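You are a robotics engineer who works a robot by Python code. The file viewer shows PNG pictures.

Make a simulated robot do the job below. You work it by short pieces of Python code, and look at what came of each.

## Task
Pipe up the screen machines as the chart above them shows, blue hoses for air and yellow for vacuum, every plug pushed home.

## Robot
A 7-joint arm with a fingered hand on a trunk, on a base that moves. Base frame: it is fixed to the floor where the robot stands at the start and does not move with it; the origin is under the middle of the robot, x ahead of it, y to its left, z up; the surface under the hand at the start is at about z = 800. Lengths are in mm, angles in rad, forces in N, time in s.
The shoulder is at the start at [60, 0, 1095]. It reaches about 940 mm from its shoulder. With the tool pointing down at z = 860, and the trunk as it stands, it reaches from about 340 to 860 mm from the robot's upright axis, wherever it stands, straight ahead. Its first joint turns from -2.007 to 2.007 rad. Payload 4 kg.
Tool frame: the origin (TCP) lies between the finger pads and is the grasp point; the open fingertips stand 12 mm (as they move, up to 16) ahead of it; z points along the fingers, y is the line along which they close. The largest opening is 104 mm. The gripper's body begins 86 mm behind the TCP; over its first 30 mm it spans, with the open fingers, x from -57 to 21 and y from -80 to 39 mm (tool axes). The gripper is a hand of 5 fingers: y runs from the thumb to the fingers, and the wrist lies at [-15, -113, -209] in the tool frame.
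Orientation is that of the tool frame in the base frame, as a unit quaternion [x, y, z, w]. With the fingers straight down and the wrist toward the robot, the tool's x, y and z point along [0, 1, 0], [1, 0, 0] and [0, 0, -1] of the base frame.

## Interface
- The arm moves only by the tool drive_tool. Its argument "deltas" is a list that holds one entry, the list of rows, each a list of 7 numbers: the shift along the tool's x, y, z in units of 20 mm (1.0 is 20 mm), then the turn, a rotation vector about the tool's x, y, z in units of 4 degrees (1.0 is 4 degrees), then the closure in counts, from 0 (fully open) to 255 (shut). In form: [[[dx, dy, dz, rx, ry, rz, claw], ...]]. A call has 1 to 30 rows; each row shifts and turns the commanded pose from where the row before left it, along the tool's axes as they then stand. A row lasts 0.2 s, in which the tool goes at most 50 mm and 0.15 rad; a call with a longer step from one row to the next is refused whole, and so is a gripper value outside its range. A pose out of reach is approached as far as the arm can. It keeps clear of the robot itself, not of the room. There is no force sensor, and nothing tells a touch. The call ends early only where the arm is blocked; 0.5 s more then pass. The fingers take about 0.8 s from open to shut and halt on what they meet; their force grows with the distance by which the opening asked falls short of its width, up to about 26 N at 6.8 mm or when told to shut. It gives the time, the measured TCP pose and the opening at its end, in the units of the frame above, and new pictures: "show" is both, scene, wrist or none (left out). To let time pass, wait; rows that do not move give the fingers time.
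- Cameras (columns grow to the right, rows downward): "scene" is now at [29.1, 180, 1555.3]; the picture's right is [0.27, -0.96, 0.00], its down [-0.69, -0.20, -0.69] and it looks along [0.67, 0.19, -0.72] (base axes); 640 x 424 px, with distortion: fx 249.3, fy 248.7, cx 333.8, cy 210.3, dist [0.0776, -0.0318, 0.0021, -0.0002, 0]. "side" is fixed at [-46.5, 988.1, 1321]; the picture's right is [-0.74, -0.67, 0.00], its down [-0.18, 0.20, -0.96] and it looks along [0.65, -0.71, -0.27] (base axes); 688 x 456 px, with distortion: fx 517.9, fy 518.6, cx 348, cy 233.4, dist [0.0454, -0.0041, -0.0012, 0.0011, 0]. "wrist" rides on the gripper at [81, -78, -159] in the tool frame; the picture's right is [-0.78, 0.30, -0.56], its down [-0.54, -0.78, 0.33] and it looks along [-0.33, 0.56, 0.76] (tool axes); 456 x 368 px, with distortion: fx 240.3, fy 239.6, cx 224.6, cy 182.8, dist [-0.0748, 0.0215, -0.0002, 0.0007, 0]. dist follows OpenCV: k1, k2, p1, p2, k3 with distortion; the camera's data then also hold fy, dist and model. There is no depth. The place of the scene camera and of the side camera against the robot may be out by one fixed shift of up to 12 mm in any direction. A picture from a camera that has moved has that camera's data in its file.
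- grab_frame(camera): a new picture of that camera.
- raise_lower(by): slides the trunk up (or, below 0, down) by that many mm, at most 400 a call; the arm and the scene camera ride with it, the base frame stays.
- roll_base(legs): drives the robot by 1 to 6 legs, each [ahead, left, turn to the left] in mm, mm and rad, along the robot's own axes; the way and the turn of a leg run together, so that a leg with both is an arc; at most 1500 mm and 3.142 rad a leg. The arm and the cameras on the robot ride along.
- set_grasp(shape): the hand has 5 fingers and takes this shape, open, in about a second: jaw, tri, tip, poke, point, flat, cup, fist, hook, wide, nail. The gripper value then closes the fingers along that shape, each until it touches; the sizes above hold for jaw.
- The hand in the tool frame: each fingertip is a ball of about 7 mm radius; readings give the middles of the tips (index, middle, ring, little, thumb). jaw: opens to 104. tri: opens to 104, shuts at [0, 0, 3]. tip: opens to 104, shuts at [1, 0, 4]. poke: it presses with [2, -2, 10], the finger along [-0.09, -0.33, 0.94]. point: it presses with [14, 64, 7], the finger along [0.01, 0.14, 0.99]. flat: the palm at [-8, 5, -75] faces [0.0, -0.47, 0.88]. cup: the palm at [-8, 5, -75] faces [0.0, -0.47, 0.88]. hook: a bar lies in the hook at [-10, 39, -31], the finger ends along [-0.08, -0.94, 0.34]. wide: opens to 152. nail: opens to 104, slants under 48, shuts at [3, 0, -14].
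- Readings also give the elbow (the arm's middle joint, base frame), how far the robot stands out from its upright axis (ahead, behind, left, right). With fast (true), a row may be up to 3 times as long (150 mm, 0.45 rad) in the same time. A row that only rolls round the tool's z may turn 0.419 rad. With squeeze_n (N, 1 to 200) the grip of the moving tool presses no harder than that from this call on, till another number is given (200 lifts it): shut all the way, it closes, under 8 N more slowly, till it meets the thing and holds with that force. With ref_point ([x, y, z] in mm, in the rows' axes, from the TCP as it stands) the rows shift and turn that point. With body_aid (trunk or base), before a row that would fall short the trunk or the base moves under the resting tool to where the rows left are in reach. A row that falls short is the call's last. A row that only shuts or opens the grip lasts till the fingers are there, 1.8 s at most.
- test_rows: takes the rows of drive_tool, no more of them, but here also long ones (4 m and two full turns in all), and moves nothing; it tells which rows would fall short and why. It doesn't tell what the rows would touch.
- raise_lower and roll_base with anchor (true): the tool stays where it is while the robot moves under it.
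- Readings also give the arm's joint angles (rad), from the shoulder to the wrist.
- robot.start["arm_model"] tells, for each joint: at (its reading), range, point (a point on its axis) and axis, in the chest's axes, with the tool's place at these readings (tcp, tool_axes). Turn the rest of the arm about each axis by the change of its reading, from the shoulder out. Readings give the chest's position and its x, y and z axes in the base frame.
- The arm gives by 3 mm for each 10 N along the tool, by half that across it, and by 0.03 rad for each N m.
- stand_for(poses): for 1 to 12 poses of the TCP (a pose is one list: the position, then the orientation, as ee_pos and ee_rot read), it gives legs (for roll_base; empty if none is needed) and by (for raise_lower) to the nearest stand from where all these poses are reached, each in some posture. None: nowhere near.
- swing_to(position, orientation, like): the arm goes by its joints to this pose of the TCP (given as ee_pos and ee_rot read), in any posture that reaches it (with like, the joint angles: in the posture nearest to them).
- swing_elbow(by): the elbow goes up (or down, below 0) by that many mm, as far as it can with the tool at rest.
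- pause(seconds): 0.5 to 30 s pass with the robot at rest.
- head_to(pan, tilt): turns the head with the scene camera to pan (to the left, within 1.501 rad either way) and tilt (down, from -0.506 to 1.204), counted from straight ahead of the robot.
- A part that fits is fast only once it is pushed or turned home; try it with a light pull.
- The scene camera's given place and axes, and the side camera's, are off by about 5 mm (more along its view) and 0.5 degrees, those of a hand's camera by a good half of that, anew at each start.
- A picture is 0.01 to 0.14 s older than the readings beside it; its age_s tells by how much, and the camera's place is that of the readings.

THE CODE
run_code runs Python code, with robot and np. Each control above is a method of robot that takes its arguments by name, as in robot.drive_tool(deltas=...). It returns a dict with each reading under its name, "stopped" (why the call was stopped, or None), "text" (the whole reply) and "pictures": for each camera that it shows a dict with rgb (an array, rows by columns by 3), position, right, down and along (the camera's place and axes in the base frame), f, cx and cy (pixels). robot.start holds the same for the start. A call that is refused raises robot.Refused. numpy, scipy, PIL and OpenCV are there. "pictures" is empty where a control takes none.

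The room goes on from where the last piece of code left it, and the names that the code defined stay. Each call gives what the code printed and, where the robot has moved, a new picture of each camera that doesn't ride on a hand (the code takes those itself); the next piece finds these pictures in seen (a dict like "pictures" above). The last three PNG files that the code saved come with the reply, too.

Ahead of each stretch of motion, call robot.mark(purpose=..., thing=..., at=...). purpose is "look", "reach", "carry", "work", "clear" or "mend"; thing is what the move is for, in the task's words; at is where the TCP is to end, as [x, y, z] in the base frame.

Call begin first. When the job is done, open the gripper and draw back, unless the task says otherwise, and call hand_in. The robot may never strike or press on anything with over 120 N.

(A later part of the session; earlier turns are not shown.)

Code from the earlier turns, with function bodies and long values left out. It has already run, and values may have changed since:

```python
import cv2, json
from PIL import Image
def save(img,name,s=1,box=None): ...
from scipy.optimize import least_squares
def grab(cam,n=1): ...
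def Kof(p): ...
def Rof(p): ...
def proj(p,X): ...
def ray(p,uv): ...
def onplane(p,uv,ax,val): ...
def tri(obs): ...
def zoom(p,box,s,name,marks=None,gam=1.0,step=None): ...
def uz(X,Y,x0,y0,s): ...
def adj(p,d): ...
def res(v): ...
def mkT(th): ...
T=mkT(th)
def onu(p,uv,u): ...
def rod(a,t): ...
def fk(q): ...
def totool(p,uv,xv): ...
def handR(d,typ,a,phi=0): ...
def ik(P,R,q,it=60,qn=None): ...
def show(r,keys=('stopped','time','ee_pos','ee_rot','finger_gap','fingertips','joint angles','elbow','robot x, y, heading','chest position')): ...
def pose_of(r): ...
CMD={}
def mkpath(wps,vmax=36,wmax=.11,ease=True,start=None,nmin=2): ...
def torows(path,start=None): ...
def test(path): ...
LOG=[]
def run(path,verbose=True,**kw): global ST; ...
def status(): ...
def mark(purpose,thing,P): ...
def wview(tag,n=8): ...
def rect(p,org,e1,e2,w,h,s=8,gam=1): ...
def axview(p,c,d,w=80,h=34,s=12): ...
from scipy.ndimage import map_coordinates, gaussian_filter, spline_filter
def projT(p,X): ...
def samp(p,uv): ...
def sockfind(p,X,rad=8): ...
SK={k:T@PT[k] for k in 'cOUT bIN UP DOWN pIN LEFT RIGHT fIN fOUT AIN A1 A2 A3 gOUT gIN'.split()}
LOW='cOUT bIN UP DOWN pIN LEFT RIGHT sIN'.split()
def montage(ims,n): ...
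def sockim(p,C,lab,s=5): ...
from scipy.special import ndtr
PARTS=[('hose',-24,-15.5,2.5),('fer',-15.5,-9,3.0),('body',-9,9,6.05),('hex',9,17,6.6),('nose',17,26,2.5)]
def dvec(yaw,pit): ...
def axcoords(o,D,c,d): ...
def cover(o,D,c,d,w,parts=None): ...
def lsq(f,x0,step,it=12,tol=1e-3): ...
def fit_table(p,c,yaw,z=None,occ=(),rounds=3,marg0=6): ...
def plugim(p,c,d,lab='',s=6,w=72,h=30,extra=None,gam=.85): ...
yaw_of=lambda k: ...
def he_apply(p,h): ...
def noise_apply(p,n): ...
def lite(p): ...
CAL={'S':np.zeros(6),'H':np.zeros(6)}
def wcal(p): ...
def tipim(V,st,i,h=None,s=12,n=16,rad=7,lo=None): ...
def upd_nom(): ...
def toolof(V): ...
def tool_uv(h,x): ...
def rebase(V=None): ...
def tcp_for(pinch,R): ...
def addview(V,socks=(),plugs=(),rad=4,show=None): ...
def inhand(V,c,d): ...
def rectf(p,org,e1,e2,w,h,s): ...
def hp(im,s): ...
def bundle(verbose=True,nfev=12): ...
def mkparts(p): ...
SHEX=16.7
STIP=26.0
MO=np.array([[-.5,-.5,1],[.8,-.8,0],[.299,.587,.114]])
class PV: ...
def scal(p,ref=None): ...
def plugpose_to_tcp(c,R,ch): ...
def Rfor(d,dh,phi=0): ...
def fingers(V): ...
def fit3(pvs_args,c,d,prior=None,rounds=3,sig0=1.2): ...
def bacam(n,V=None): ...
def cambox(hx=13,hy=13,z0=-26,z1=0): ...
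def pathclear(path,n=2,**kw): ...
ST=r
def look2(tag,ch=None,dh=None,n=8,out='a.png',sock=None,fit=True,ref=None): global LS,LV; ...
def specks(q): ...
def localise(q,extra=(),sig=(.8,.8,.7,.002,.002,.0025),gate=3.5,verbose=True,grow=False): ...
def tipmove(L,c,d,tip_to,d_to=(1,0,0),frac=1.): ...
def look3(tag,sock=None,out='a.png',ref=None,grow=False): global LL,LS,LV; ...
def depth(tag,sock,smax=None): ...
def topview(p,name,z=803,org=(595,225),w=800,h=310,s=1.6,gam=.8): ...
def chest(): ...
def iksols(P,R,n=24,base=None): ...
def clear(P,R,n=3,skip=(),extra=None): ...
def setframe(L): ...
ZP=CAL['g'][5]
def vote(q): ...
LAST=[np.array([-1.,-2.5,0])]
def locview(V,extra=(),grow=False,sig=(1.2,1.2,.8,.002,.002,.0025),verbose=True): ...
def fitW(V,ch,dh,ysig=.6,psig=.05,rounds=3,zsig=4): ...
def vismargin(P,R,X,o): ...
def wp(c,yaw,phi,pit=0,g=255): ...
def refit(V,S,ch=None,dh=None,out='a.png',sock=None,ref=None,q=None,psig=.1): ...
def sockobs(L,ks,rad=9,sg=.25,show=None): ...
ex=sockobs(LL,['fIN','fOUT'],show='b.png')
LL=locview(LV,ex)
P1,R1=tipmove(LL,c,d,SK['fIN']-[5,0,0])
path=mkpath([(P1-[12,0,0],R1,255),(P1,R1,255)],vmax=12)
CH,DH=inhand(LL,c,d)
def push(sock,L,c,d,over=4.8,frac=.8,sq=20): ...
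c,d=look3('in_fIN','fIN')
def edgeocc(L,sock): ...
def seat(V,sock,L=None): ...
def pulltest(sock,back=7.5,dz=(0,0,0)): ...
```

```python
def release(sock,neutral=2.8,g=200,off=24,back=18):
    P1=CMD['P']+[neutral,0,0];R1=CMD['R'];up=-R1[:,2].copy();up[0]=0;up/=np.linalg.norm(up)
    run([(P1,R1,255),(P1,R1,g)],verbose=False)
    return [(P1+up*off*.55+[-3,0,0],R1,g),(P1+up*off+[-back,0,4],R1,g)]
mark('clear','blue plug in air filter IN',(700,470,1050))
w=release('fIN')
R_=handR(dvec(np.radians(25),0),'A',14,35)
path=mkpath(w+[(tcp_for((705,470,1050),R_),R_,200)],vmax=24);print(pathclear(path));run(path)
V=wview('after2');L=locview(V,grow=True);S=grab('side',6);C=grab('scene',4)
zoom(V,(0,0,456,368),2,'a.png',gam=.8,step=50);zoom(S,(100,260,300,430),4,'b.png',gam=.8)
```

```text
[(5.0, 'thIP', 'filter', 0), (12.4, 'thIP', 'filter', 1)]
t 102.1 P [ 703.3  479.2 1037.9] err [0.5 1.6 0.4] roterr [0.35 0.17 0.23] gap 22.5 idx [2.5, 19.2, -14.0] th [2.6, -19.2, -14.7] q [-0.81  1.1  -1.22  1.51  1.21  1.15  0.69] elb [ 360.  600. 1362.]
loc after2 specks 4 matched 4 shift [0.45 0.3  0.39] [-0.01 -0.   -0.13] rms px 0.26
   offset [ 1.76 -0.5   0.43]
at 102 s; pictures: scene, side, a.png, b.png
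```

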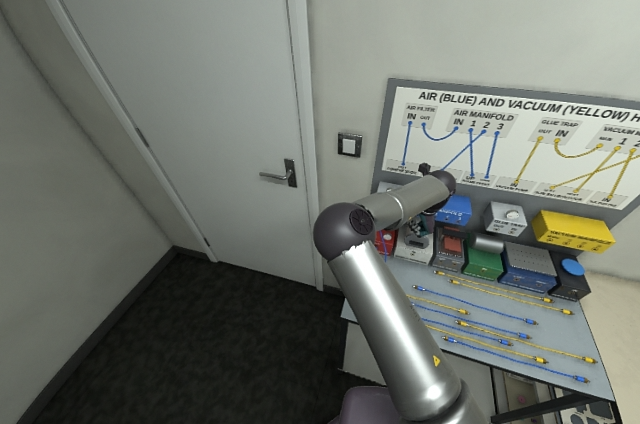

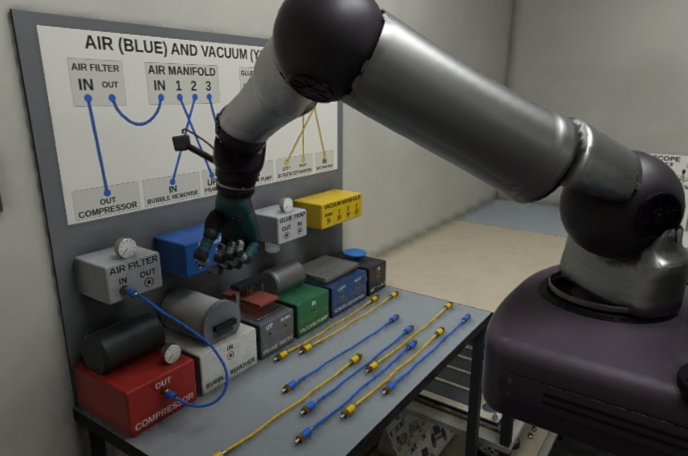

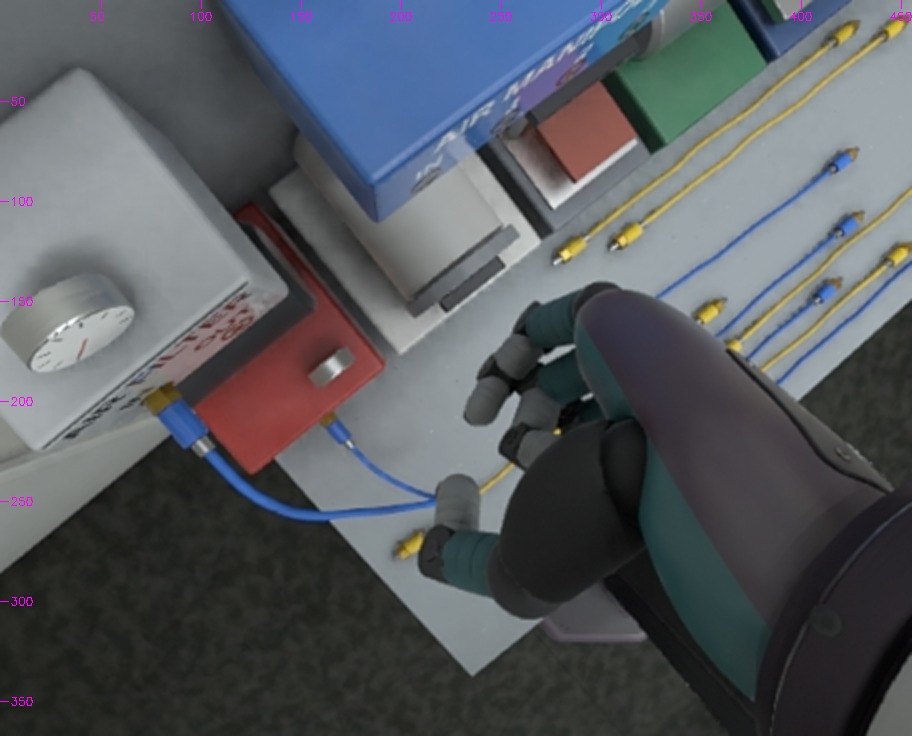

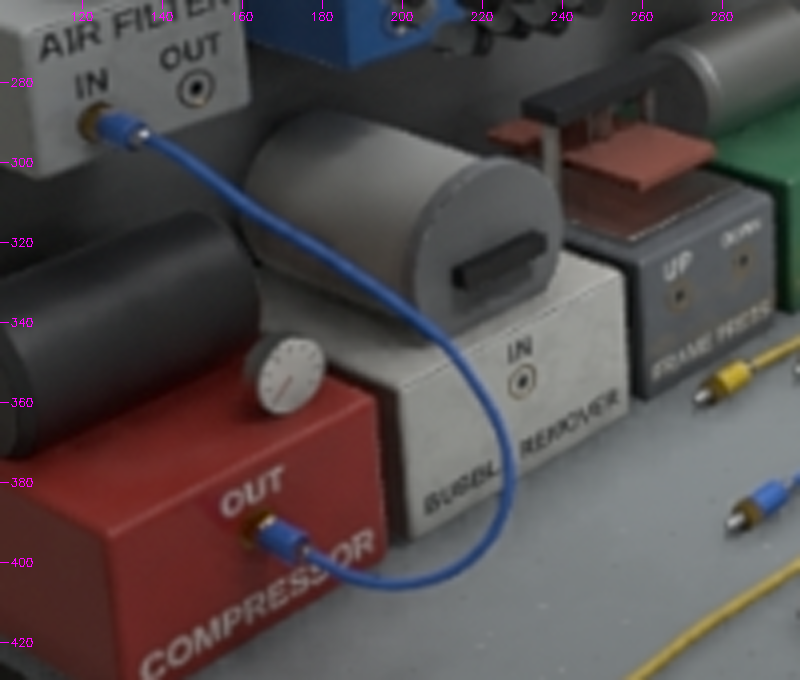

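```python
from scipy.ndimage import distance_transform_edt
from scipy.interpolate import BSpline
def hosemask(p,col):
    im=p['rgbf'];R_,G_,B_=im[...,0],im[...,1],im[...,2];s=im.sum(2)+30
    ch=(B_-R_)/s if col=='B' else ((R_+G_)/2-B_)/s*(np.abs(R_-G_)<.35*R_)
    ridge=gaussian_filter(ch,.8)-gaussian_filter(ch,4)
    return (ridge>.025)&(ch>.06)
def fitloop(a,b,col,cams,bulge=(-110,0,0),n=6):
    A=SK[a]-[32,0,0];B=SK[b]-[32,0,0];dts=[distance_transform_edt(~hosemask(p,col))-distance_transform_edt(hosemask(p,col))*.5+1 for p in cams]
    t=np.linspace(0,1,60);k=np.r_[[0]*3,np.linspace(0,1,n+2),[1]*3];Bm=BSpline.design_matrix(t,k,3).toarray()
    def curve(x): return Bm@np.r_[[A],[A-[16,0,0]],x.reshape(-1,3),[B-[16,0,0]],[B]]
    best=None
    for dv in (-40,0,40):
        s=np.linspace(0,1,n+2)[1:-1];x0=(A+np.outer((1-np.cos(s*np.pi))/2,B-A)+np.outer(np.sin(s*np.pi)**.8,np.array(bulge)+[0,dv,0])).ravel()
        def f(x,cap):
            X=curve(x);r=[]
            for p,dt in zip(cams,dts):
                uv=projT(p,X);r.append(cap*np.tanh(map_coordinates(dt,[uv[:,1],uv[:,0]],order=1,mode='nearest')/cap))
            ds=np.linalg.norm(np.diff(X,axis=0),axis=1)
            return np.concatenate(r+[[(ds.sum()-315)*.6],(np.diff(X,2,axis=0)*2.5).ravel()])
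        x=x0
        for cap in (25,8,4): so=least_squares(f,x,args=(cap,),diff_step=1e-4,max_nfev=30);x=so.x
        if best is None or so.cost<best[0]: best=(so.cost,curve(x))
    return best[1]
LOOPS={}
X=fitloop('cOUT','fIN','B',[scal(S),wcal(L)]);print(np.round(X[::6]))
LOOPS['c-f']=(X,2.5)
zoom(S,(100,260,300,430),2,'a.png',marks=projT(scal(S),X[::3]));zoom(V,(50,150,300,300),2,'b.png',marks=projT(wcal(L),X[::3]))
```

```text
[[ 708.  549.  850.]
 [ 676.  544.  849.]
 [ 651.  534.  855.]
 [ 632.  525.  873.]
 [ 620.  523.  899.]
 [ 624.  521.  920.]
 [ 646.  519.  938.]
 [ 676.  527.  959.]
 [ 703.  545.  985.]
 [ 737.  558. 1007.]]
at 102 s; pictures: a.png, b.png
```

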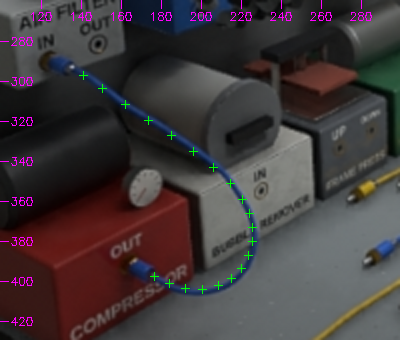

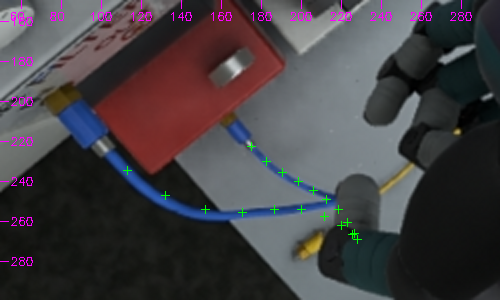

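```python
def hoverpose(c,yaw,a=16,h=34,lat=10):
    R=handR(dvec(np.radians(yaw),0),'A',a);return (tcp_for(np.r_[c[:2],807.5+h]-R[:,1]*lat,R),R,205)
def pickview(tag,c0,yaw0,occ=(),box=(150,150,310,290),out='a.png'):
    global LV,LL
    LV=wview(tag);LL=locview(LV,grow=True);q=wcal(LL)
    c,yw,e=fit_table(q,np.r_[c0[:2],ZP],np.radians(yaw0),z=ZP,occ=fingers(LL)+list(occ),rounds=3,marg0=6)
    print('plug',np.round(c,1),'yaw',round(np.degrees(yw),1),'rms',round(e,1))
    tv=topview(q,None,z=ZP,org=(c[0],c[1]),w=160,h=100,s=3);pi=plugim(q,c,dvec(yw,0),s=6,w=80,h=50)
    Image.fromarray(np.hstack([tv,pi])).save(out)
    return c,np.degrees(yw)
setframe(L)
cB2,_,_=fit_table(scal(S,S),(630,360,ZP),np.pi/2,z=ZP) if False else fit_table(adj(S,CAL['S']),(630,360,ZP),np.pi/2,z=ZP);print(cB2)
mark('reach','blue hose for filter OUT to manifold IN',np.r_[cB2[:2],793])
R_=handR(dvec(np.radians(65),0),'A',15,10)
path=mkpath([(tcp_for((640,395,950),R_),R_,205),hoverpose(cB2,90)],vmax=32,wmax=.12)
print(len(path),pathclear(path,2,extra=LOOPS),test(path)[:60]);run(path)
c1,y1=pickview('hoverB2L',cB2,90)
```

```text
[629.02084658 365.11460221 805.84128338]
13 [(33.0, 'iTip', 'table', 12), (42.9, 'iTip', 'table', 11)] every row is in reach
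fingertips at the last pose, as now be
t 105.2 P [618.7 366.1 828.1] err [-1.1 -0.8  1.3] roterr [0.06 0.04 0.02] gap 21.7 idx [3.0, 18.1, -13.4] th [2.6, -19.2, -14.7] q [-0.56  1.46 -0.9   1.91  2.48  1.15 -1.67] elb [ 439.  560. 1242.]
loc hoverB2L specks 30 matched 24 shift [ 0.8   0.65 -1.82] [ 0.01 -0.05 -0.03] rms px 0.16
   offset [ 0.31  1.89 -1.69]
plug [630.  365.  805.8] yaw 89.0 rms 2.6
at 105 s; pictures: scene, side, a.png
```

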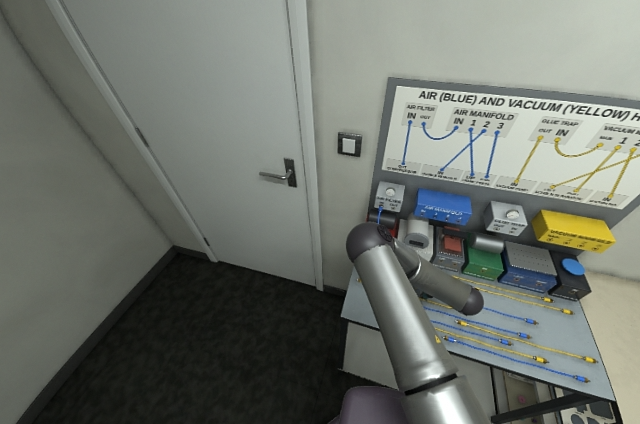

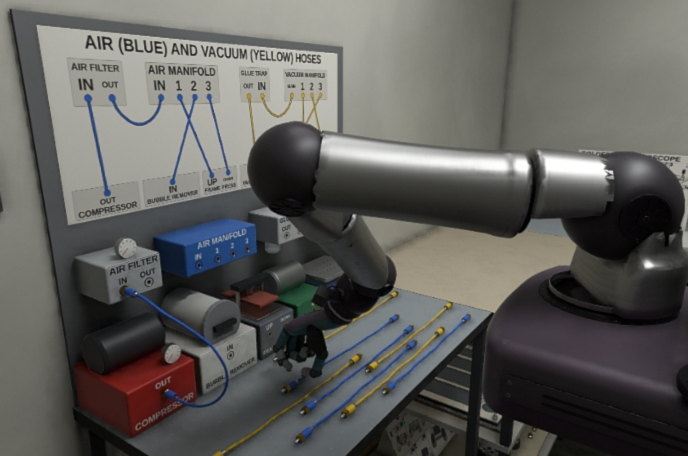

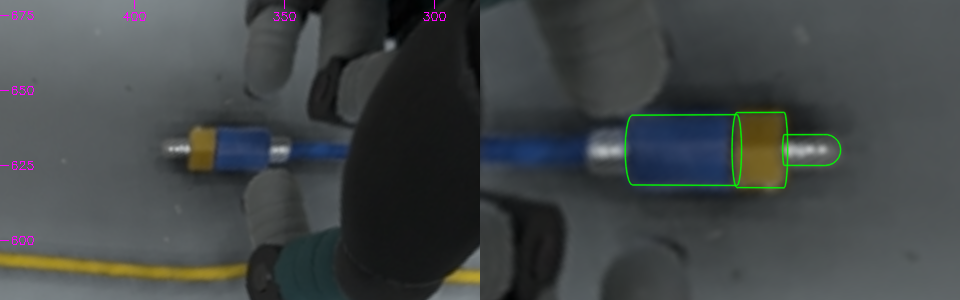

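```python
def grasp(c,yaw,a=16,lat=0,ax=-1.2,z=806.3,g=205):
    setframe(LL);d0=dvec(np.radians(yaw),0);R=handR(d0,'A',a)
    p=tcp_for(np.r_[c[:2],z]+d0*ax+R[:,1]*lat,R)
    path=mkpath([(p+[0,0,12],R,g),(p,R,g)],vmax=12);print(pathclear(path,2,skip=('table',),extra=LOOPS))
    run(path+[(p,R,255)],squeeze_n=5);return p,R
def handview(tag,out='a.png'):
    global LV,LL,CH,DH
    LV=wview(tag,6);LL=locview(LV,verbose=False);ft=np.array(ST['fingertips'])[[0,4]];m=ft.mean(0)
    c,d,sd_,e=fitW(LL,np.array([m[0]-.5,m[1],m[2]+2.5]),DH,rounds=4);CH,DH=inhand(LL,c,d)
    print('inhand',np.round(CH,1),np.round(DH,3),e,'mid',np.round(m,1),'apart',round(np.linalg.norm(ft[0]-ft[1]),1))
    a=cv2.resize((255*(LV['rgbf'][180:264,175:275]/255)**.75).astype(np.uint8),(357,300),interpolation=cv2.INTER_CUBIC)
    Image.fromarray(np.hstack([a,plugim(wcal(LL),c,d,s=6,w=80,h=50,gam=.75)])).save(out);return c,d
def liftup(p,R,a,drift=(0,0,0)):
    global DH
    DH=np.array([np.cos(np.radians(a)),0,np.sin(np.radians(a))])
    run([(p+[0,0,z]+np.array(drift)*z/29,R,255) for z in (5,13,21,29)])
p,R=grasp(c1,y1)
mark('carry','blue hose to air filter OUT',SK['fOUT']-[17,-12,6])
liftup(p,R,16,(0,4,0));c,d=handview('lift')
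```

```text
[(62.2, 'iPIP', 'low', 3), (62.2, 'iPIP', 'low', 4)]
t 107.8 P [630.1 363.6 792.6] err [-0.7 -1.9  1. ] roterr [-0.19  0.25  0.22] gap 7.9 idx [4.7, 9.1, -13.7] th [2.8, -13.6, -16.3] q [-0.54  1.53 -0.87  1.83  2.52  1.11 -1.66] elb [ 446.  556. 1212.]
t 109.1 P [630.5 368.1 821.4] err [-0.4 -1.4  0.8] roterr [-0.18  0.26  0.14] gap 5.9 idx [4.5, 8.7, -13.0] th [2.6, -13.2, -15.4] q [-0.56  1.46 -0.9   1.87  2.46  1.11 -1.64] elb [ 444.  564. 1237.]
inhand [  3.3  -2.1 -10.8] [ 0.959 -0.01   0.282] [3.4] mid [  3.6  -2.2 -14.2] apart 22.1
at 109 s; pictures: scene, side, a.png
```

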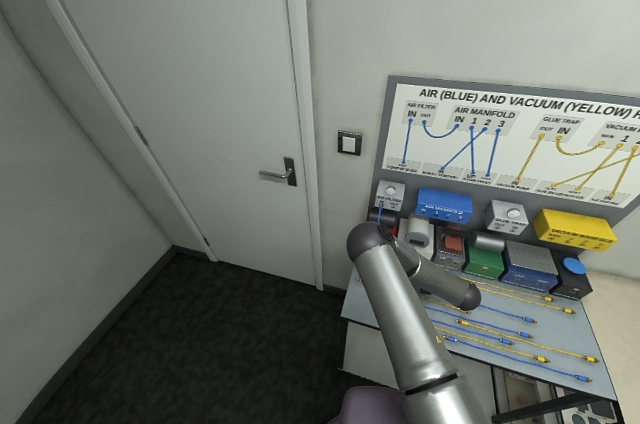

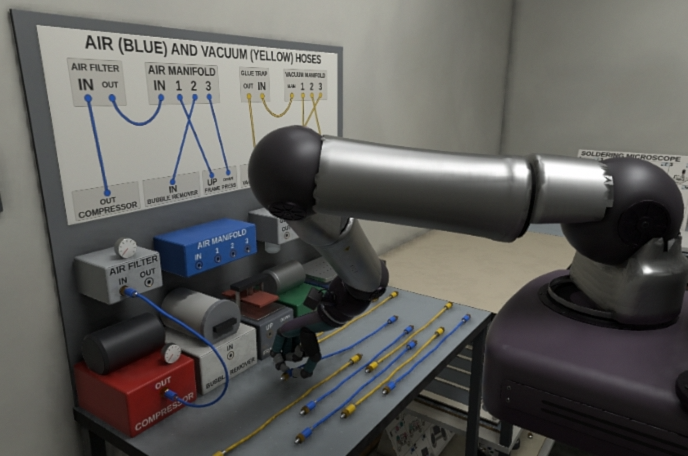

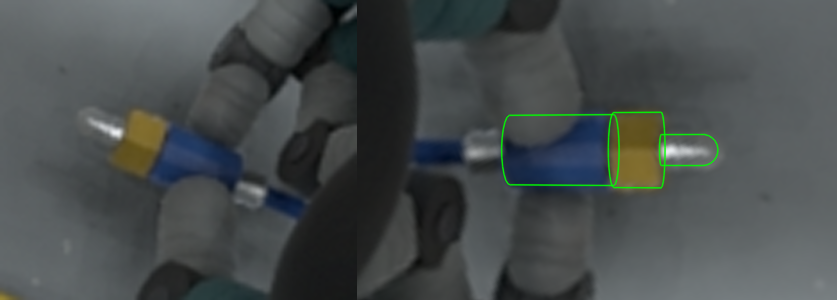

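```python
setframe(LL)
path=mkpath([wp((608,425,895),84,10),wp((600,495,990),58,32),wp((680,512,1020),22,54),wp(SK['fOUT']-[STIP+18,0,0],0,62)],vmax=26,wmax=.11)
print(len(path),pathclear(path,3,extra=LOOPS),test(path)[:60]);run(path,squeeze_n=14)
LAST[0]=np.array([1.6,-.6,0])
c,d=look3('st_fOUT','fOUT')
```

```text
22 [(31.8, 'iTip', 'table', 0), (33.0, 'thTip', 'c-f', 21), (33.6, 'thTip', 'c-f', 20)] every row is in reach
fingertips at the last pose, as now be
t 114.0 P [ 754.6  526.2 1009.9] err [-1.4  0.5  1.7] roterr [0.14 0.21 0.27] gap 4.6 idx [4.0, 7.3, -12.9] th [2.6, -13.2, -15.4] q [-0.62  1.14 -0.99  1.41  1.5   1.19  1.07] elb [ 404.  558. 1352.]
loc st_fOUT specks 11 matched 9 shift [-0.29 -0.07 -0.17] [-0.   -0.04 -0.04] rms px 0.13
   offset [ 1.37 -1.95 -0.17]
wrist inhand [  4.1  -2.8 -11.2] [ 0.958 -0.026  0.285] tip [-16.1  -0.6   2.9] yaw,pit [0.8 0.7]
both inhand [  3.7  -2.6 -10.9] [ 0.945 -0.003  0.327] tip [-16.4   0.4   1.5] yaw,pit [ 2.4 -1.7]
sd [0.09 0.19 0.22 0.01 0.02] [8.1, 2.5] tips apart 20.7 mid [  3.3  -2.9 -14.2]
at 115 s; pictures: scene, side, a.png
```

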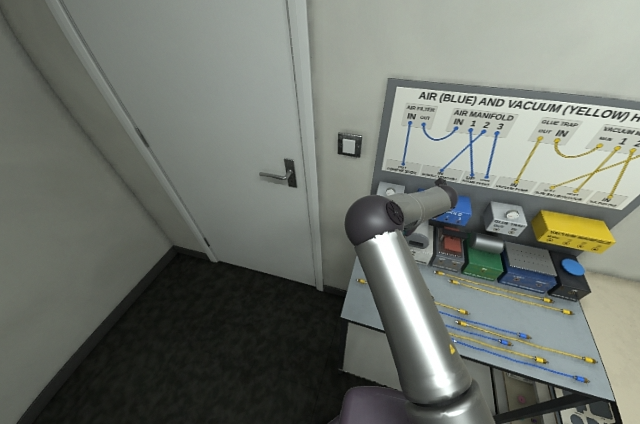

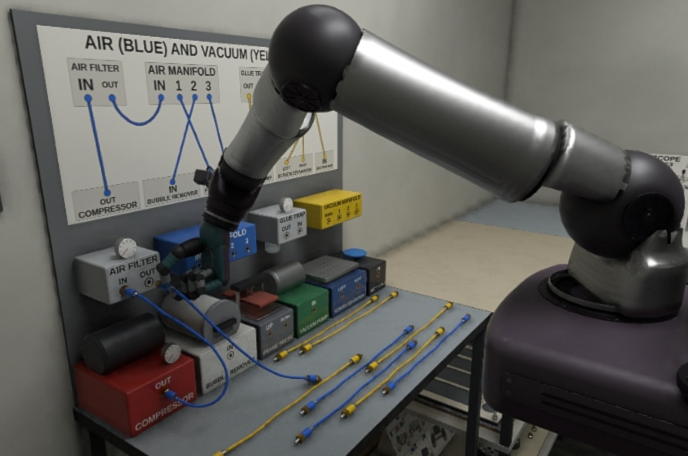

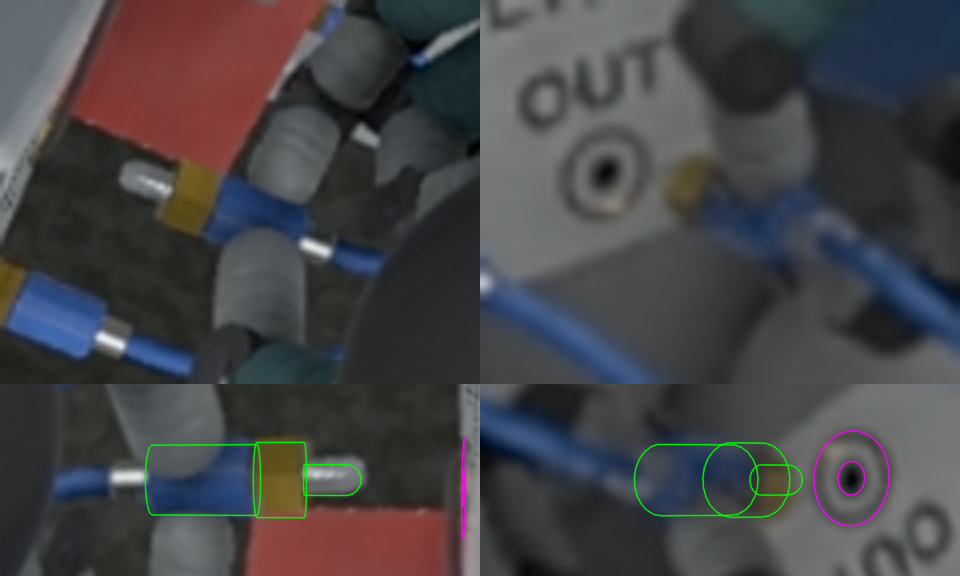

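```python
CH,DH=inhand(LL,c,d)
def push(sock,L,c,d,over=5.0,frac=.8,sq=20,bias=(0,0,0)):
    P1,R1=tipmove(L,c,d,SK[sock]-[2.5,0,0]+bias,frac=frac)
    n=int(round((11.8+over)/2.8));gap=P1[0]-CMD['P'][0]
    pre=[(P1-[t,0,0],R1,255) for t in ((gap*.6,gap*.25) if gap>7 else (1,))]
    path=pre+[(P1,R1,255)]+[(P1+[t,0,0],R1,255) for t in np.linspace(0,11.8+over,n+1)[1:]]
    print(pathclear(path,extra=LOOPS));run(path,squeeze_n=sq)
def inview(sock,out='b.png'):
    global LV,LS,LL
    LV=wview('in_'+sock,6);LS=grab('side',4);a,LL,c,d=seat(LV,sock);s_=scal(LS)
    print('seat',a,'off',np.round(c-SK[sock],1)[1:],'d',np.round(d,2),'inhand',np.round(inhand(LL,c,d)[0],1))
    an=np.linspace(0,2*np.pi,30);ring=np.c_[0*an,np.cos(an),np.sin(an)];ex=[SK[sock]+8.2*ring]
    Image.fromarray(np.hstack([plugim(wcal(LL),c,d,s=6,w=80,h=36,extra=ex,gam=.65),plugim(s_,c,d,s=6,w=80,h=36,extra=ex,gam=.65)])).save(out)
    return a
mark('work','blue plug into air filter OUT',SK['fOUT']-[17,-12,6])
push('fOUT',LL,c,d,bias=np.array([0,-.3,0]))
a=inview('fOUT')
if a>-1: pulltest('fOUT')
```

```text
[(5.2, 'thIP', 'filter', 8), (8.0, 'thIP', 'filter', 7)]
t 117.4 P [ 780.1  524.8 1003.9] err [-7.1 -1.  -2.3] roterr [0.05 0.3  0.23] gap 3.2 idx [4.0, 7.3, -12.9] th [-3.1, -10.9, -16.0] q [-0.58  1.18 -0.97  1.32  1.52  1.16  1.13] elb [ 417.  554. 1340.]
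seat -6.28 off [-4.8 -1.6] d [1.   0.03 0.01] inhand [ -2.3  -2.3 -16.7]
at 118 s; pictures: scene, side, b.png
```

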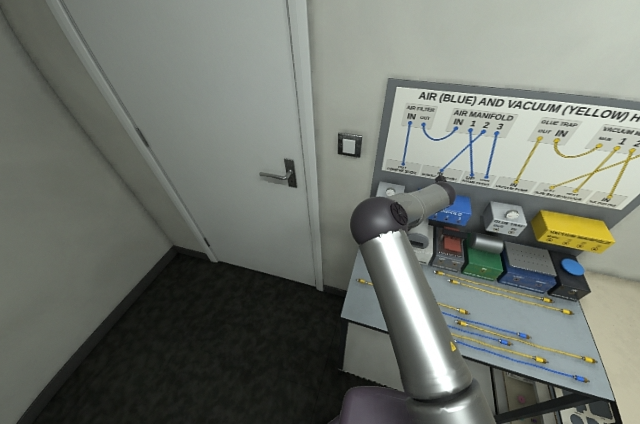

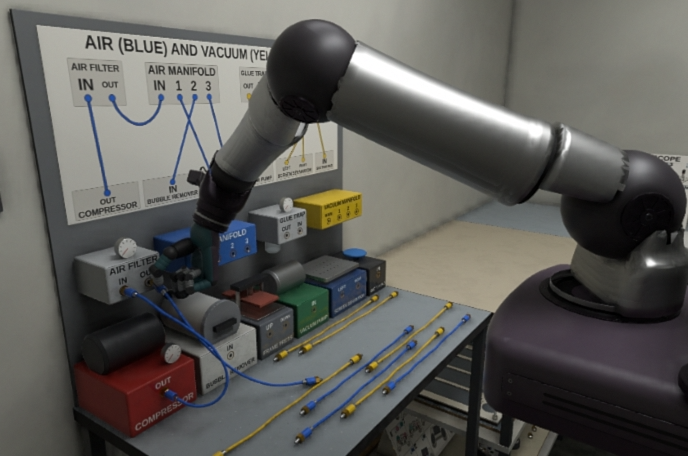

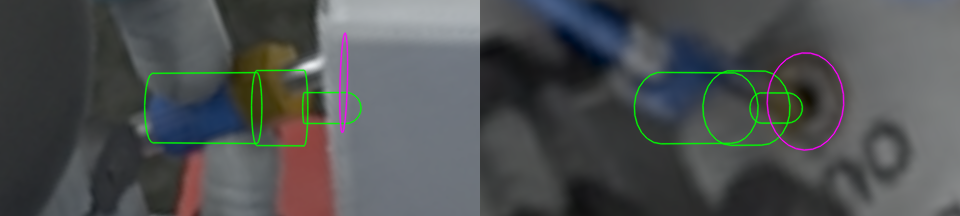

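```python
LS=grab('side',8)
zoom(LV,(175,165,295,275),6,'a.png',gam=.75,marks=projT(wcal(LL),[SK['fOUT']]));zoom(LS,(130,255,195,310),12,'b.png',gam=.65,marks=projT(scal(LS),[SK['fOUT']]))
print(toolof(LL)[0]-CMD['P'],ST['fingertips'])
for t,(p_,r_,g_),rd in LOG[-2:]: print(t,np.round(p_,1),np.round(pose_of(rd)[0],1))
```

```text
[-2.54268907 -1.68793429 -1.55432724] [[4.0, 7.3, -12.9], [-7.6, -2.1, -57.8], [-25.4, -3.9, -65.2], [-36.8, -5.6, -69.8], [-3.1, -10.9, -16.0]]
114.0 [ 756.1  525.7 1008.2] [ 754.6  526.2 1009.9]
117.4 [ 787.2  525.8 1006.2] [ 780.1  524.8 1003.9]
at 118 s; pictures: a.png, b.png
```

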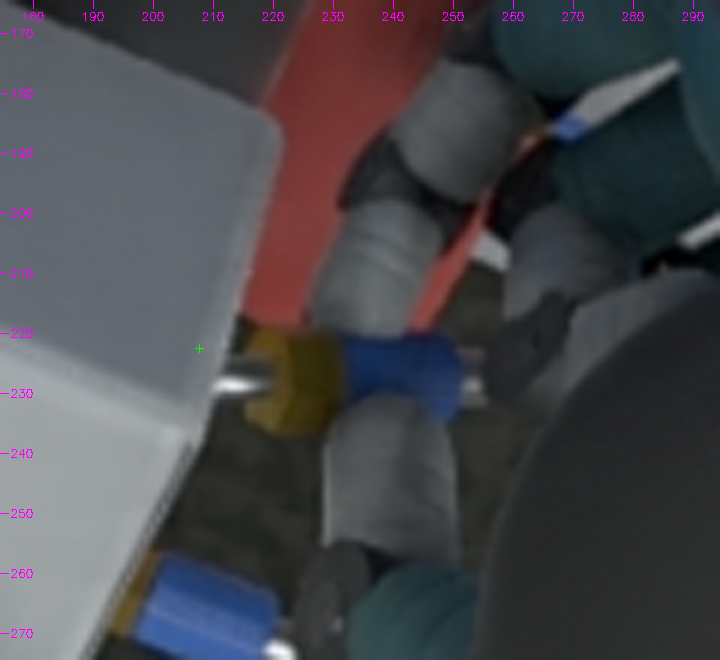

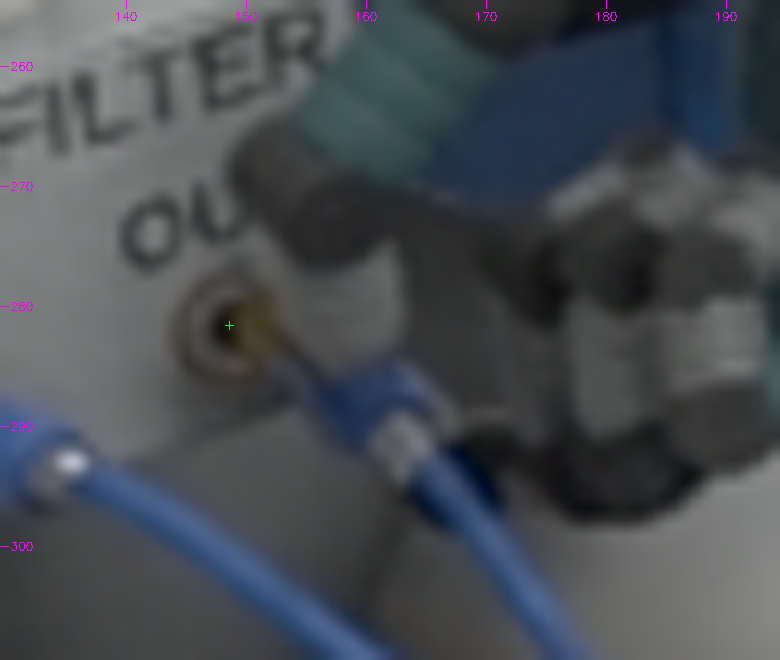

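```python
mark('mend','blue plug into air filter OUT',SK['fOUT']-[30,-12,6])
P1=CMD['P'].copy();R1=CMD['R']
run([(P1-[t,0,0],R1,255) for t in(4,9,14,19,22)])
LV=wview('back',8);LS=grab('side',8);LL=locview(LV)
ft=np.array(ST['fingertips'])[[0,4]];best=None
for yy in (-.05,-.25):
    c,d,sd_,e=fitW(LL,np.array([ft[:,0].mean(),ft[:,1].mean(),-12]),np.array([.95,yy,.28]),psig=.1,rounds=4);print(inhand(LL,c,d),e)
    if best is None or e[0]<best[0]: best=(e[0],inhand(LL,c,d))
CH,DH=best[1]
c,d=refit(LL,LS,sock='fOUT',psig=.2)
```

```text
t 119.5 P [ 764.9  524.  1009. ] err [-0.3 -1.9  2.8] roterr [ 0.12 -0.22 -0.06] gap 3.3 idx [4.0, 7.3, -12.9] th [2.4, -13.1, -15.2] q [-0.62  1.14 -0.98  1.41  1.52  1.15  1.09] elb [ 406.  557. 1350.]
loc back specks 12 matched 10 shift [ 0.09 -0.06  0.07] [-0.    0.   -0.02] rms px 0.12
   offset [ 2.65 -0.12  0.03]
(array([ -0.96059621,  -2.85643187, -11.71173922]), array([0.96120964, 0.01440251, 0.27544256])) [7.5]
(array([  0.1934548 ,  -2.71636773, -13.76614282]), array([ 0.95652707, -0.05543753,  0.2863261 ])) [7.8]
wrist inhand [ -1.   -2.8 -11.7] [0.961 0.014 0.275] tip [-12.   -2.4   0.3] yaw,pit [-2.9  0.4]
both inhand [ -0.5  -3.2 -12.5] [0.963 0.013 0.268] tip [-11.9  -3.2   1.2] yaw,pit [-3.2  0.6]
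sd [0.13 0.23 0.29 0.02 0.02] [7.6, 1.9] tips apart 20.6 mid [  3.2  -2.9 -14. ]
at 120 s; pictures: scene, side, a.png
```

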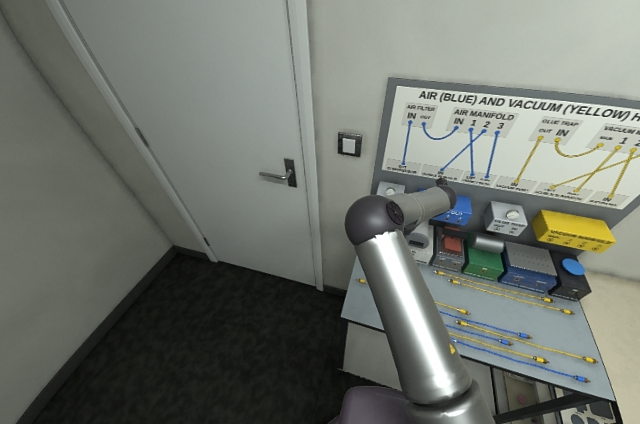

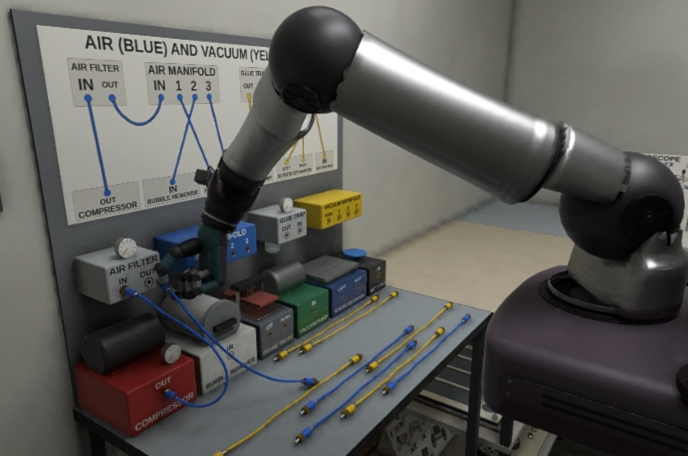

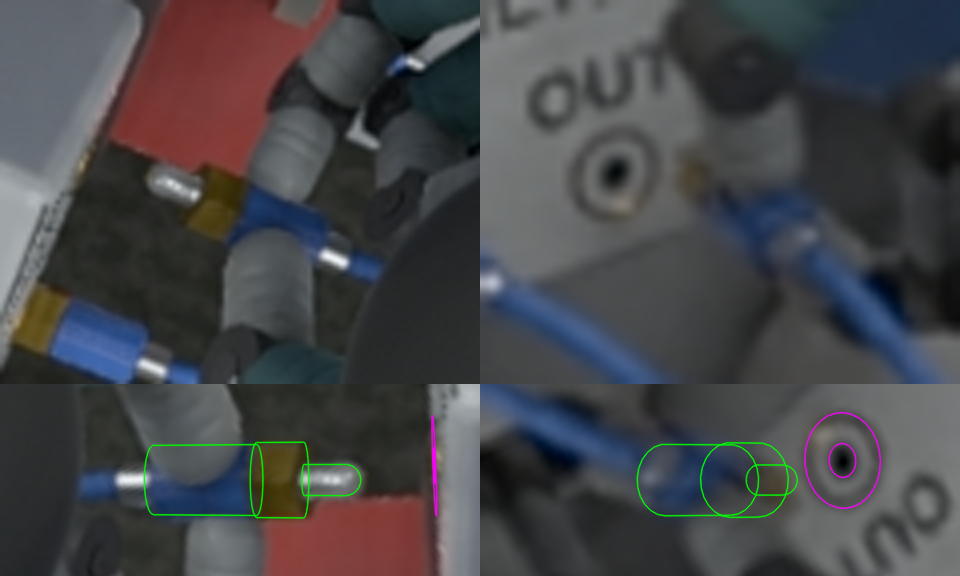

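```python
def sidedetail(S,c,d,V,out='b.png',ref=None,s=16,n=(34,26)):
    s_=scal(S,ref);uv=projT(s_,c+d*4)[0];x0,y0=int(uv[0]-n[0]/2),int(uv[1]-n[1]/2);sl=(slice(y0,y0+n[1]),slice(x0,x0+n[0]))
    pv=PV(s_,c,d,fingers(V));mod=pv.res(c,d,True)@np.linalg.inv(MO).T
    M=S['rgbf']*.0+40;M[pv.px[:,1],pv.px[:,0]]=mod
    ims=[]
    for im,ip in ((S['rgbf'],cv2.INTER_CUBIC),(M,cv2.INTER_CUBIC)):
        a=np.clip(cv2.resize(np.clip(im[sl],0,255),None,fx=s,fy=s,interpolation=ip)*1.9,0,255).astype(np.uint8).copy()
        for t in (-15.4,-8.9,8.9,16.7,26):
            u=(projT(s_,c+d*t)[0]-[x0,y0]+.5)*s;cv2.drawMarker(a,(int(u[0]),int(u[1])),(0,255,0),0,9)
        ims.append(a)
    Image.fromarray(np.hstack(ims)).save(out)
LS=grab('side',16)
sidedetail(LS,c,d,LL)
q=wcal(LL);vw=c-T@q['position'];vw/=np.linalg.norm(vw);s_=scal(LS)
pv=PV(s_,c,d,fingers(LL));tab=[]
for dd in (-3,-2,-1,0,1,2,3):
    row=[]
    for ang in (-12,-8,-4,0,4,8,12):
        d2=d+vw*np.tan(np.radians(ang));d2/=np.linalg.norm(d2);r=pv.res(c+vw*dd,d2);row.append(np.sqrt(np.mean(r**2)))
    tab.append(row)
print(np.round(tab,2),vw)
```

```text
[[3.07 3.1  3.13 3.2  3.19 3.15 2.95]
 [2.72 2.53 2.54 2.66 2.78 2.81 2.92]
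 [2.43 2.25 2.14 2.14 2.26 2.58 2.89]
 [2.27 2.12 1.99 1.91 2.08 2.43 2.86]
 [2.24 2.16 2.1  2.09 2.22 2.49 2.85]
 [2.4  2.35 2.4  2.52 2.59 2.74 2.9 ]
 [2.67 2.7  2.8  2.94 3.08 3.13 3.23]] [-0.17883054  0.60080843 -0.77913341]
at 120 s; pictures: b.png
```

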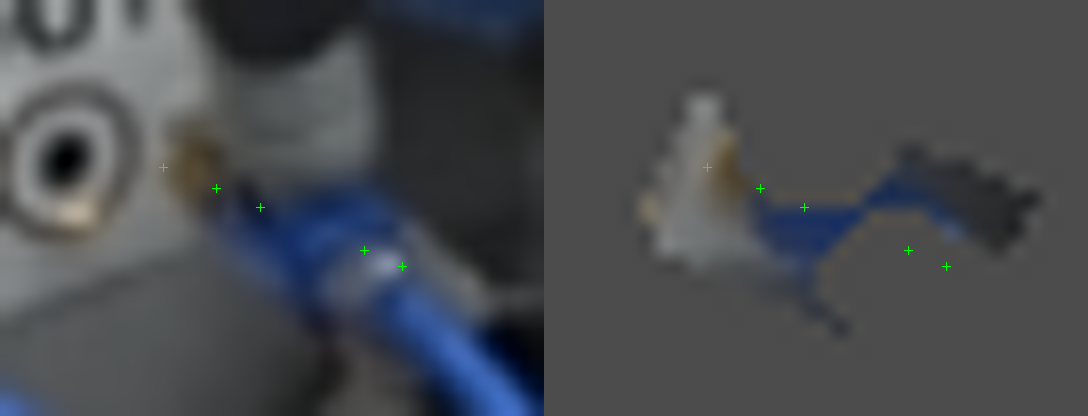

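```python
class PV:
    def __init__(s,p,c,d,occ=(),sig=.65,smin=-19,smax=29,marg=3.2,parts=None):
        s.p=p;s.o=T@p['position'];s.parts=parts
        uv=projT(p,[c+d*smin,c+d*smax]);dist=np.linalg.norm(c-s.o);s.mm=dist/p['f']*max(((c-s.o)@(T@p['along']))/dist,.6)**1.2
        s.side=p['f']>400 or s.mm>1.4
        m=int(14/s.mm)+3;H,Wd=p['rgb'].shape[:2]
        x0,y0=np.maximum(uv.min(0).astype(int)-m,0);x1,y1=np.minimum(uv.max(0).astype(int)+m,[Wd-1,H-1])
        xs,ys=np.meshgrid(np.arange(x0,x1+1),np.arange(y0,y1+1));px=np.c_[xs.ravel(),ys.ravel()]
        D=ray(p,px)@T.T;rho,sc,sn,cs=axcoords(s.o,D,c,d);ex=6.3*np.abs(cs)/sn
        k=(np.abs(rho)<np.where(sc-ex>19,3.5,6.3)+max(marg,2.2*s.mm))&(sc>smin-ex*.4)&(sc<np.maximum(smax,17+ex)+s.mm/sn*1.5)
        tp=(c+np.outer(np.clip(sc,-16,26),d)-s.o);tp=(tp*D).sum(1);behind=np.zeros(len(D))
        for a,b,r in occ:
            a=np.array(a,float);b=np.array(b,float)
            for t in np.linspace(0,1,max(2,int(np.linalg.norm(b-a)/3))):
                w=a+(b-a)*t-s.o;dd=np.linalg.norm(np.cross(D,w),axis=1)
                if s.side:
                    fr=(D@w)<tp+0.
                    k&=~((dd<r)&fr);behind=np.maximum(behind,ndtr((r-dd)/s.mm)*~fr)
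                else: k&=dd>r
        s.px=px[k];s.D=D[k];s.Y=p['rgbf'][s.px[:,1],s.px[:,0]]@MO.T;s.sig=sig;s.box=(x0,y0,x1,y1);s.f=behind[k];rho=rho[k];sc=sc[k]
        s.ref=p['ref'][s.px[:,1],s.px[:,0]]@MO.T if 'ref' in p else None
        if s.side:
            s.bg=np.c_[np.c_[np.ones(k.sum()),(s.px-s.px.mean(0))/20]*(1-s.f)[:,None],s.f]
            s.wl=.45*(1-.7*s.f)
        else:
            kn=np.array([-22,-8,6,18,32.]);hats=np.stack([np.interp(sc,kn,e) for e in np.eye(5)],1);sd=ndtr(rho/2.)[:,None]
            s.bg=np.c_[hats*sd,hats*(1-sd)];s.wl=.4
    def res(s,c,d,model=False):
        parts=s.parts or PARTS;out=[];mod=[]
        for chs,sg,wt in (((0,1),np.hypot(s.sig,1.05),1),((2,),s.sig,s.wl)):
            cov,left,rho,sc=cover(s.o,s.D,c,d,sg*s.mm,parts);B=[left[:,None]*s.bg];wt=wt*np.ones(len(left))
            for (nm,s0,s1,r),a in zip(parts,cov):
                t=np.clip(rho/r,-1,1)
                if nm in('body','hex'):
                    B.append(np.c_[a,a*t,a*t*t] if (not s.side and chs==(2,)) else np.c_[a,a*t])
                    if s.side and nm=='body': B.append((a*np.clip(sc/9,-1.5,1.5))[:,None])
                elif nm in('nose','fer'):
                    if chs==(2,): B.append(np.c_[a,a*t,a*t*t] if not s.side else a[:,None])
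                else: B.append(a[:,None])
            B0=np.hstack(B)
            for ch in chs:
                B=B0 if s.ref is None else np.c_[B0,left*(1-s.f)*(s.ref[:,ch]-s.ref[:,ch].mean())/20]
                B=B*wt[:,None];y=s.Y[:,ch]*wt
                co=np.linalg.solve(B.T@B+.005*np.eye(B.shape[1]),B.T@y);out.append(y-B@co);mod.append(B@co/wt)
        return np.stack(mod,1) if model else np.concatenate(out)
c,d=refit(LL,LS,sock='fOUT',psig=.2)
sidedetail(LS,c,d,LL)
# test on the two seated plugs, whose pose is known
for k in ('fIN','cOUT'):
    s_=scal(LS);vw=np.array([0,.6,-.8]);c0=SK[k]-[SHEX,0,0];pv=PV(s_,c0,np.array([1.,0,0]))
    x,r,H=lsq(lambda x:pv.res(c0+vw*x[0],(np.array([1.,0,0])+vw*x[1])/np.hypot(1,x[1])),[0,0],[.1,.005]);print(k,'shift',x[0].round(2),'ang',np.degrees(x[1]).round(1),'tip',(x[0]+26*x[1]).round(2))
```

```text
wrist inhand [ -0.7  -2.8 -12. ] [0.96  0.052 0.274] tip [-11.9  -3.2  -0.5] yaw,pit [-3.9 -1.6]
both inhand [ -0.3  -2.5 -11.4] [ 0.989 -0.019  0.149] tip [-11.7  -5.    2.2] yaw,pit [-8.5  5.5]
sd [0.09 0.14 0.17 0.01 0.01] [5.0, 2.5] tips apart 20.6 mid [  3.2  -2.9 -14. ]
fIN shift -0.26 ang -0.1 tip -0.29
cOUT shift 0.05 ang -1.3 tip -0.52
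at 120 s; pictures: a.png, b.png
```

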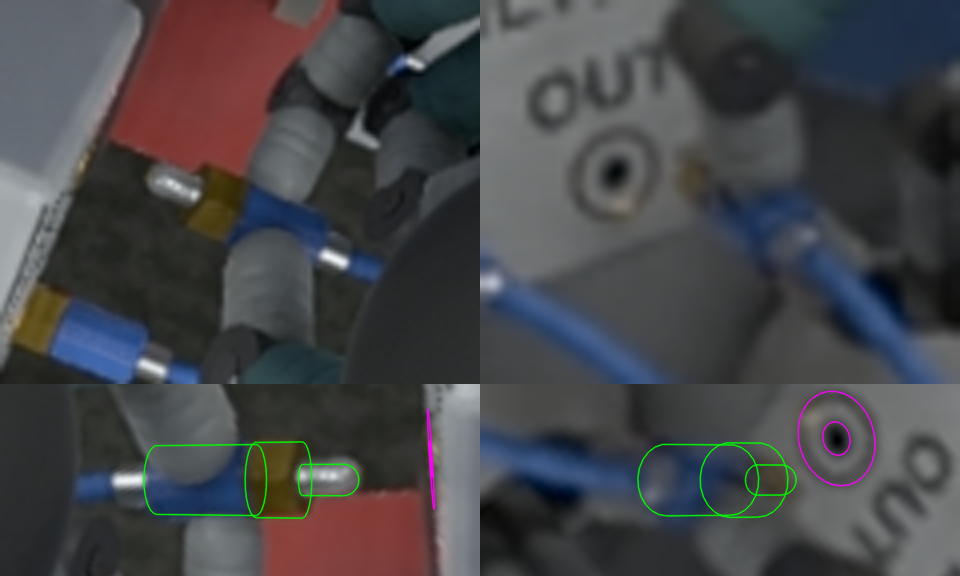

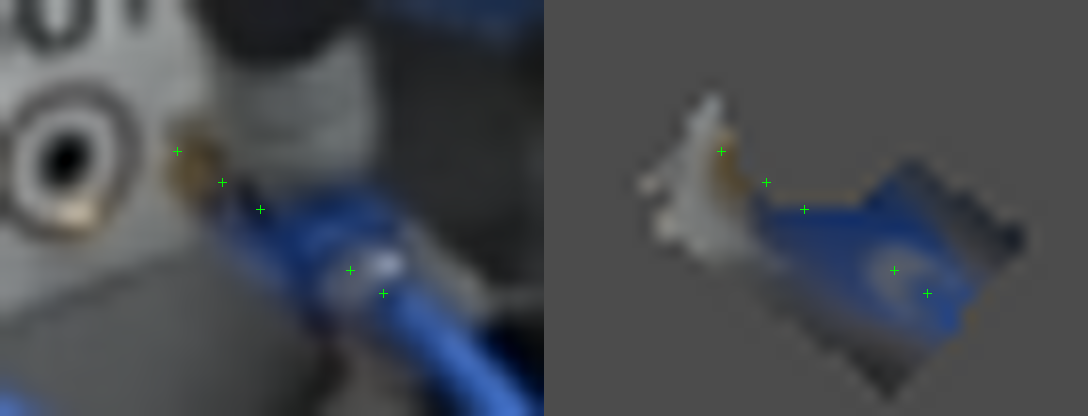

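```python
_oi=PV.__init__
def _init(s,p,c,d,*a,**k):
    _oi(s,p,c,d,*a,**k)
    if not s.side:
        rho,sc,sn,cs=axcoords(s.o,s.D,c,d);s.wl=.3+.6*ndtr((sc-19)/1.2)+.3*ndtr((-10.5-sc)/1.2)
PV.__init__=_init
c,d=refit(LL,LS,sock='fOUT',psig=.2,out='b.png');CH,DH=inhand(LL,c,d)
def near(sock,c,d,gap=3.0,frac=1.):
    P1,R1=tipmove(LL,c,d,SK[sock]-[gap,0,0],frac=frac);dist=P1[0]-CMD['P'][0]
    path=mkpath([(P1-[dist*.45,0,0],R1,255),(P1,R1,255)],vmax=7,wmax=.07) if dist>4 else [(P1,R1,255)]
    print(pathclear(path,extra=LOOPS));run(path)
def look3(tag,sock=None,out='a.png',ref=None,grow=False,psig=.2):
    global LV,LS,LL,CH,DH
    LV=wview(tag,8);LS=grab('side',10);LV['S']=LS;LL=locview(LV,grow=grow)
    c,d=refit(LL,LS,out=out,sock=sock,ref=ref,psig=psig);CH,DH=inhand(LL,c,d);return c,d
near('fOUT',c,d)
c,d=look3('near_fOUT','fOUT');sidedetail(LS,c,d,LL,out='b.png')
```

```text
wrist inhand [ -0.9  -2.7 -11.9] [0.959 0.057 0.279] tip [-12.   -3.   -0.8] yaw,pit [-3.8 -2. ]
both inhand [ -0.4  -2.5 -11.4] [ 0.989 -0.009  0.148] tip [-11.8  -5.1   2. ] yaw,pit [-8.8  5. ]
sd [0.09 0.13 0.16 0.01 0.01] [6.3, 2.5] tips apart 20.6 mid [  3.2  -2.9 -14. ]
[(17.0, 'thIP', 'filter', 4), (19.3, 'thIP', 'filter', 3)]
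t 121.0 P [ 770.4  526.4 1008.3] err [-1.3 -1.1  2.1] roterr [ 0.02 -0.06  0.05] gap 3.9 idx [4.0, 7.3, -12.9] th [0.6, -11.9, -16.5] q [-0.52  1.19 -0.96  1.21  1.42  1.31  1.1 ] elb [ 428.  533. 1332.]
loc near_fOUT specks 7 matched 6 shift [-0.   -0.18 -0.28] [ 0.   -0.03 -0.11] rms px 0.2
   offset [ 2.3  -1.26 -0.27]
wrist inhand [ -1.5  -2.2 -10.8] [ 0.989 -0.033  0.147] tip [-3.9  1.9  0.4] yaw,pit [0.7 1.3]
both inhand [ -1.5  -2.2 -11.1] [ 0.986 -0.017  0.166] tip [-4.   1.9 -0.1] yaw,pit [ 1.2 -0. ]
sd [0.12 0.13 0.15 0.01 0.01] [6.8, 2.8] tips apart 19.8 mid [  2.3  -2.3 -14.7]
at 121 s; pictures: scene, side, a.png, b.png
```

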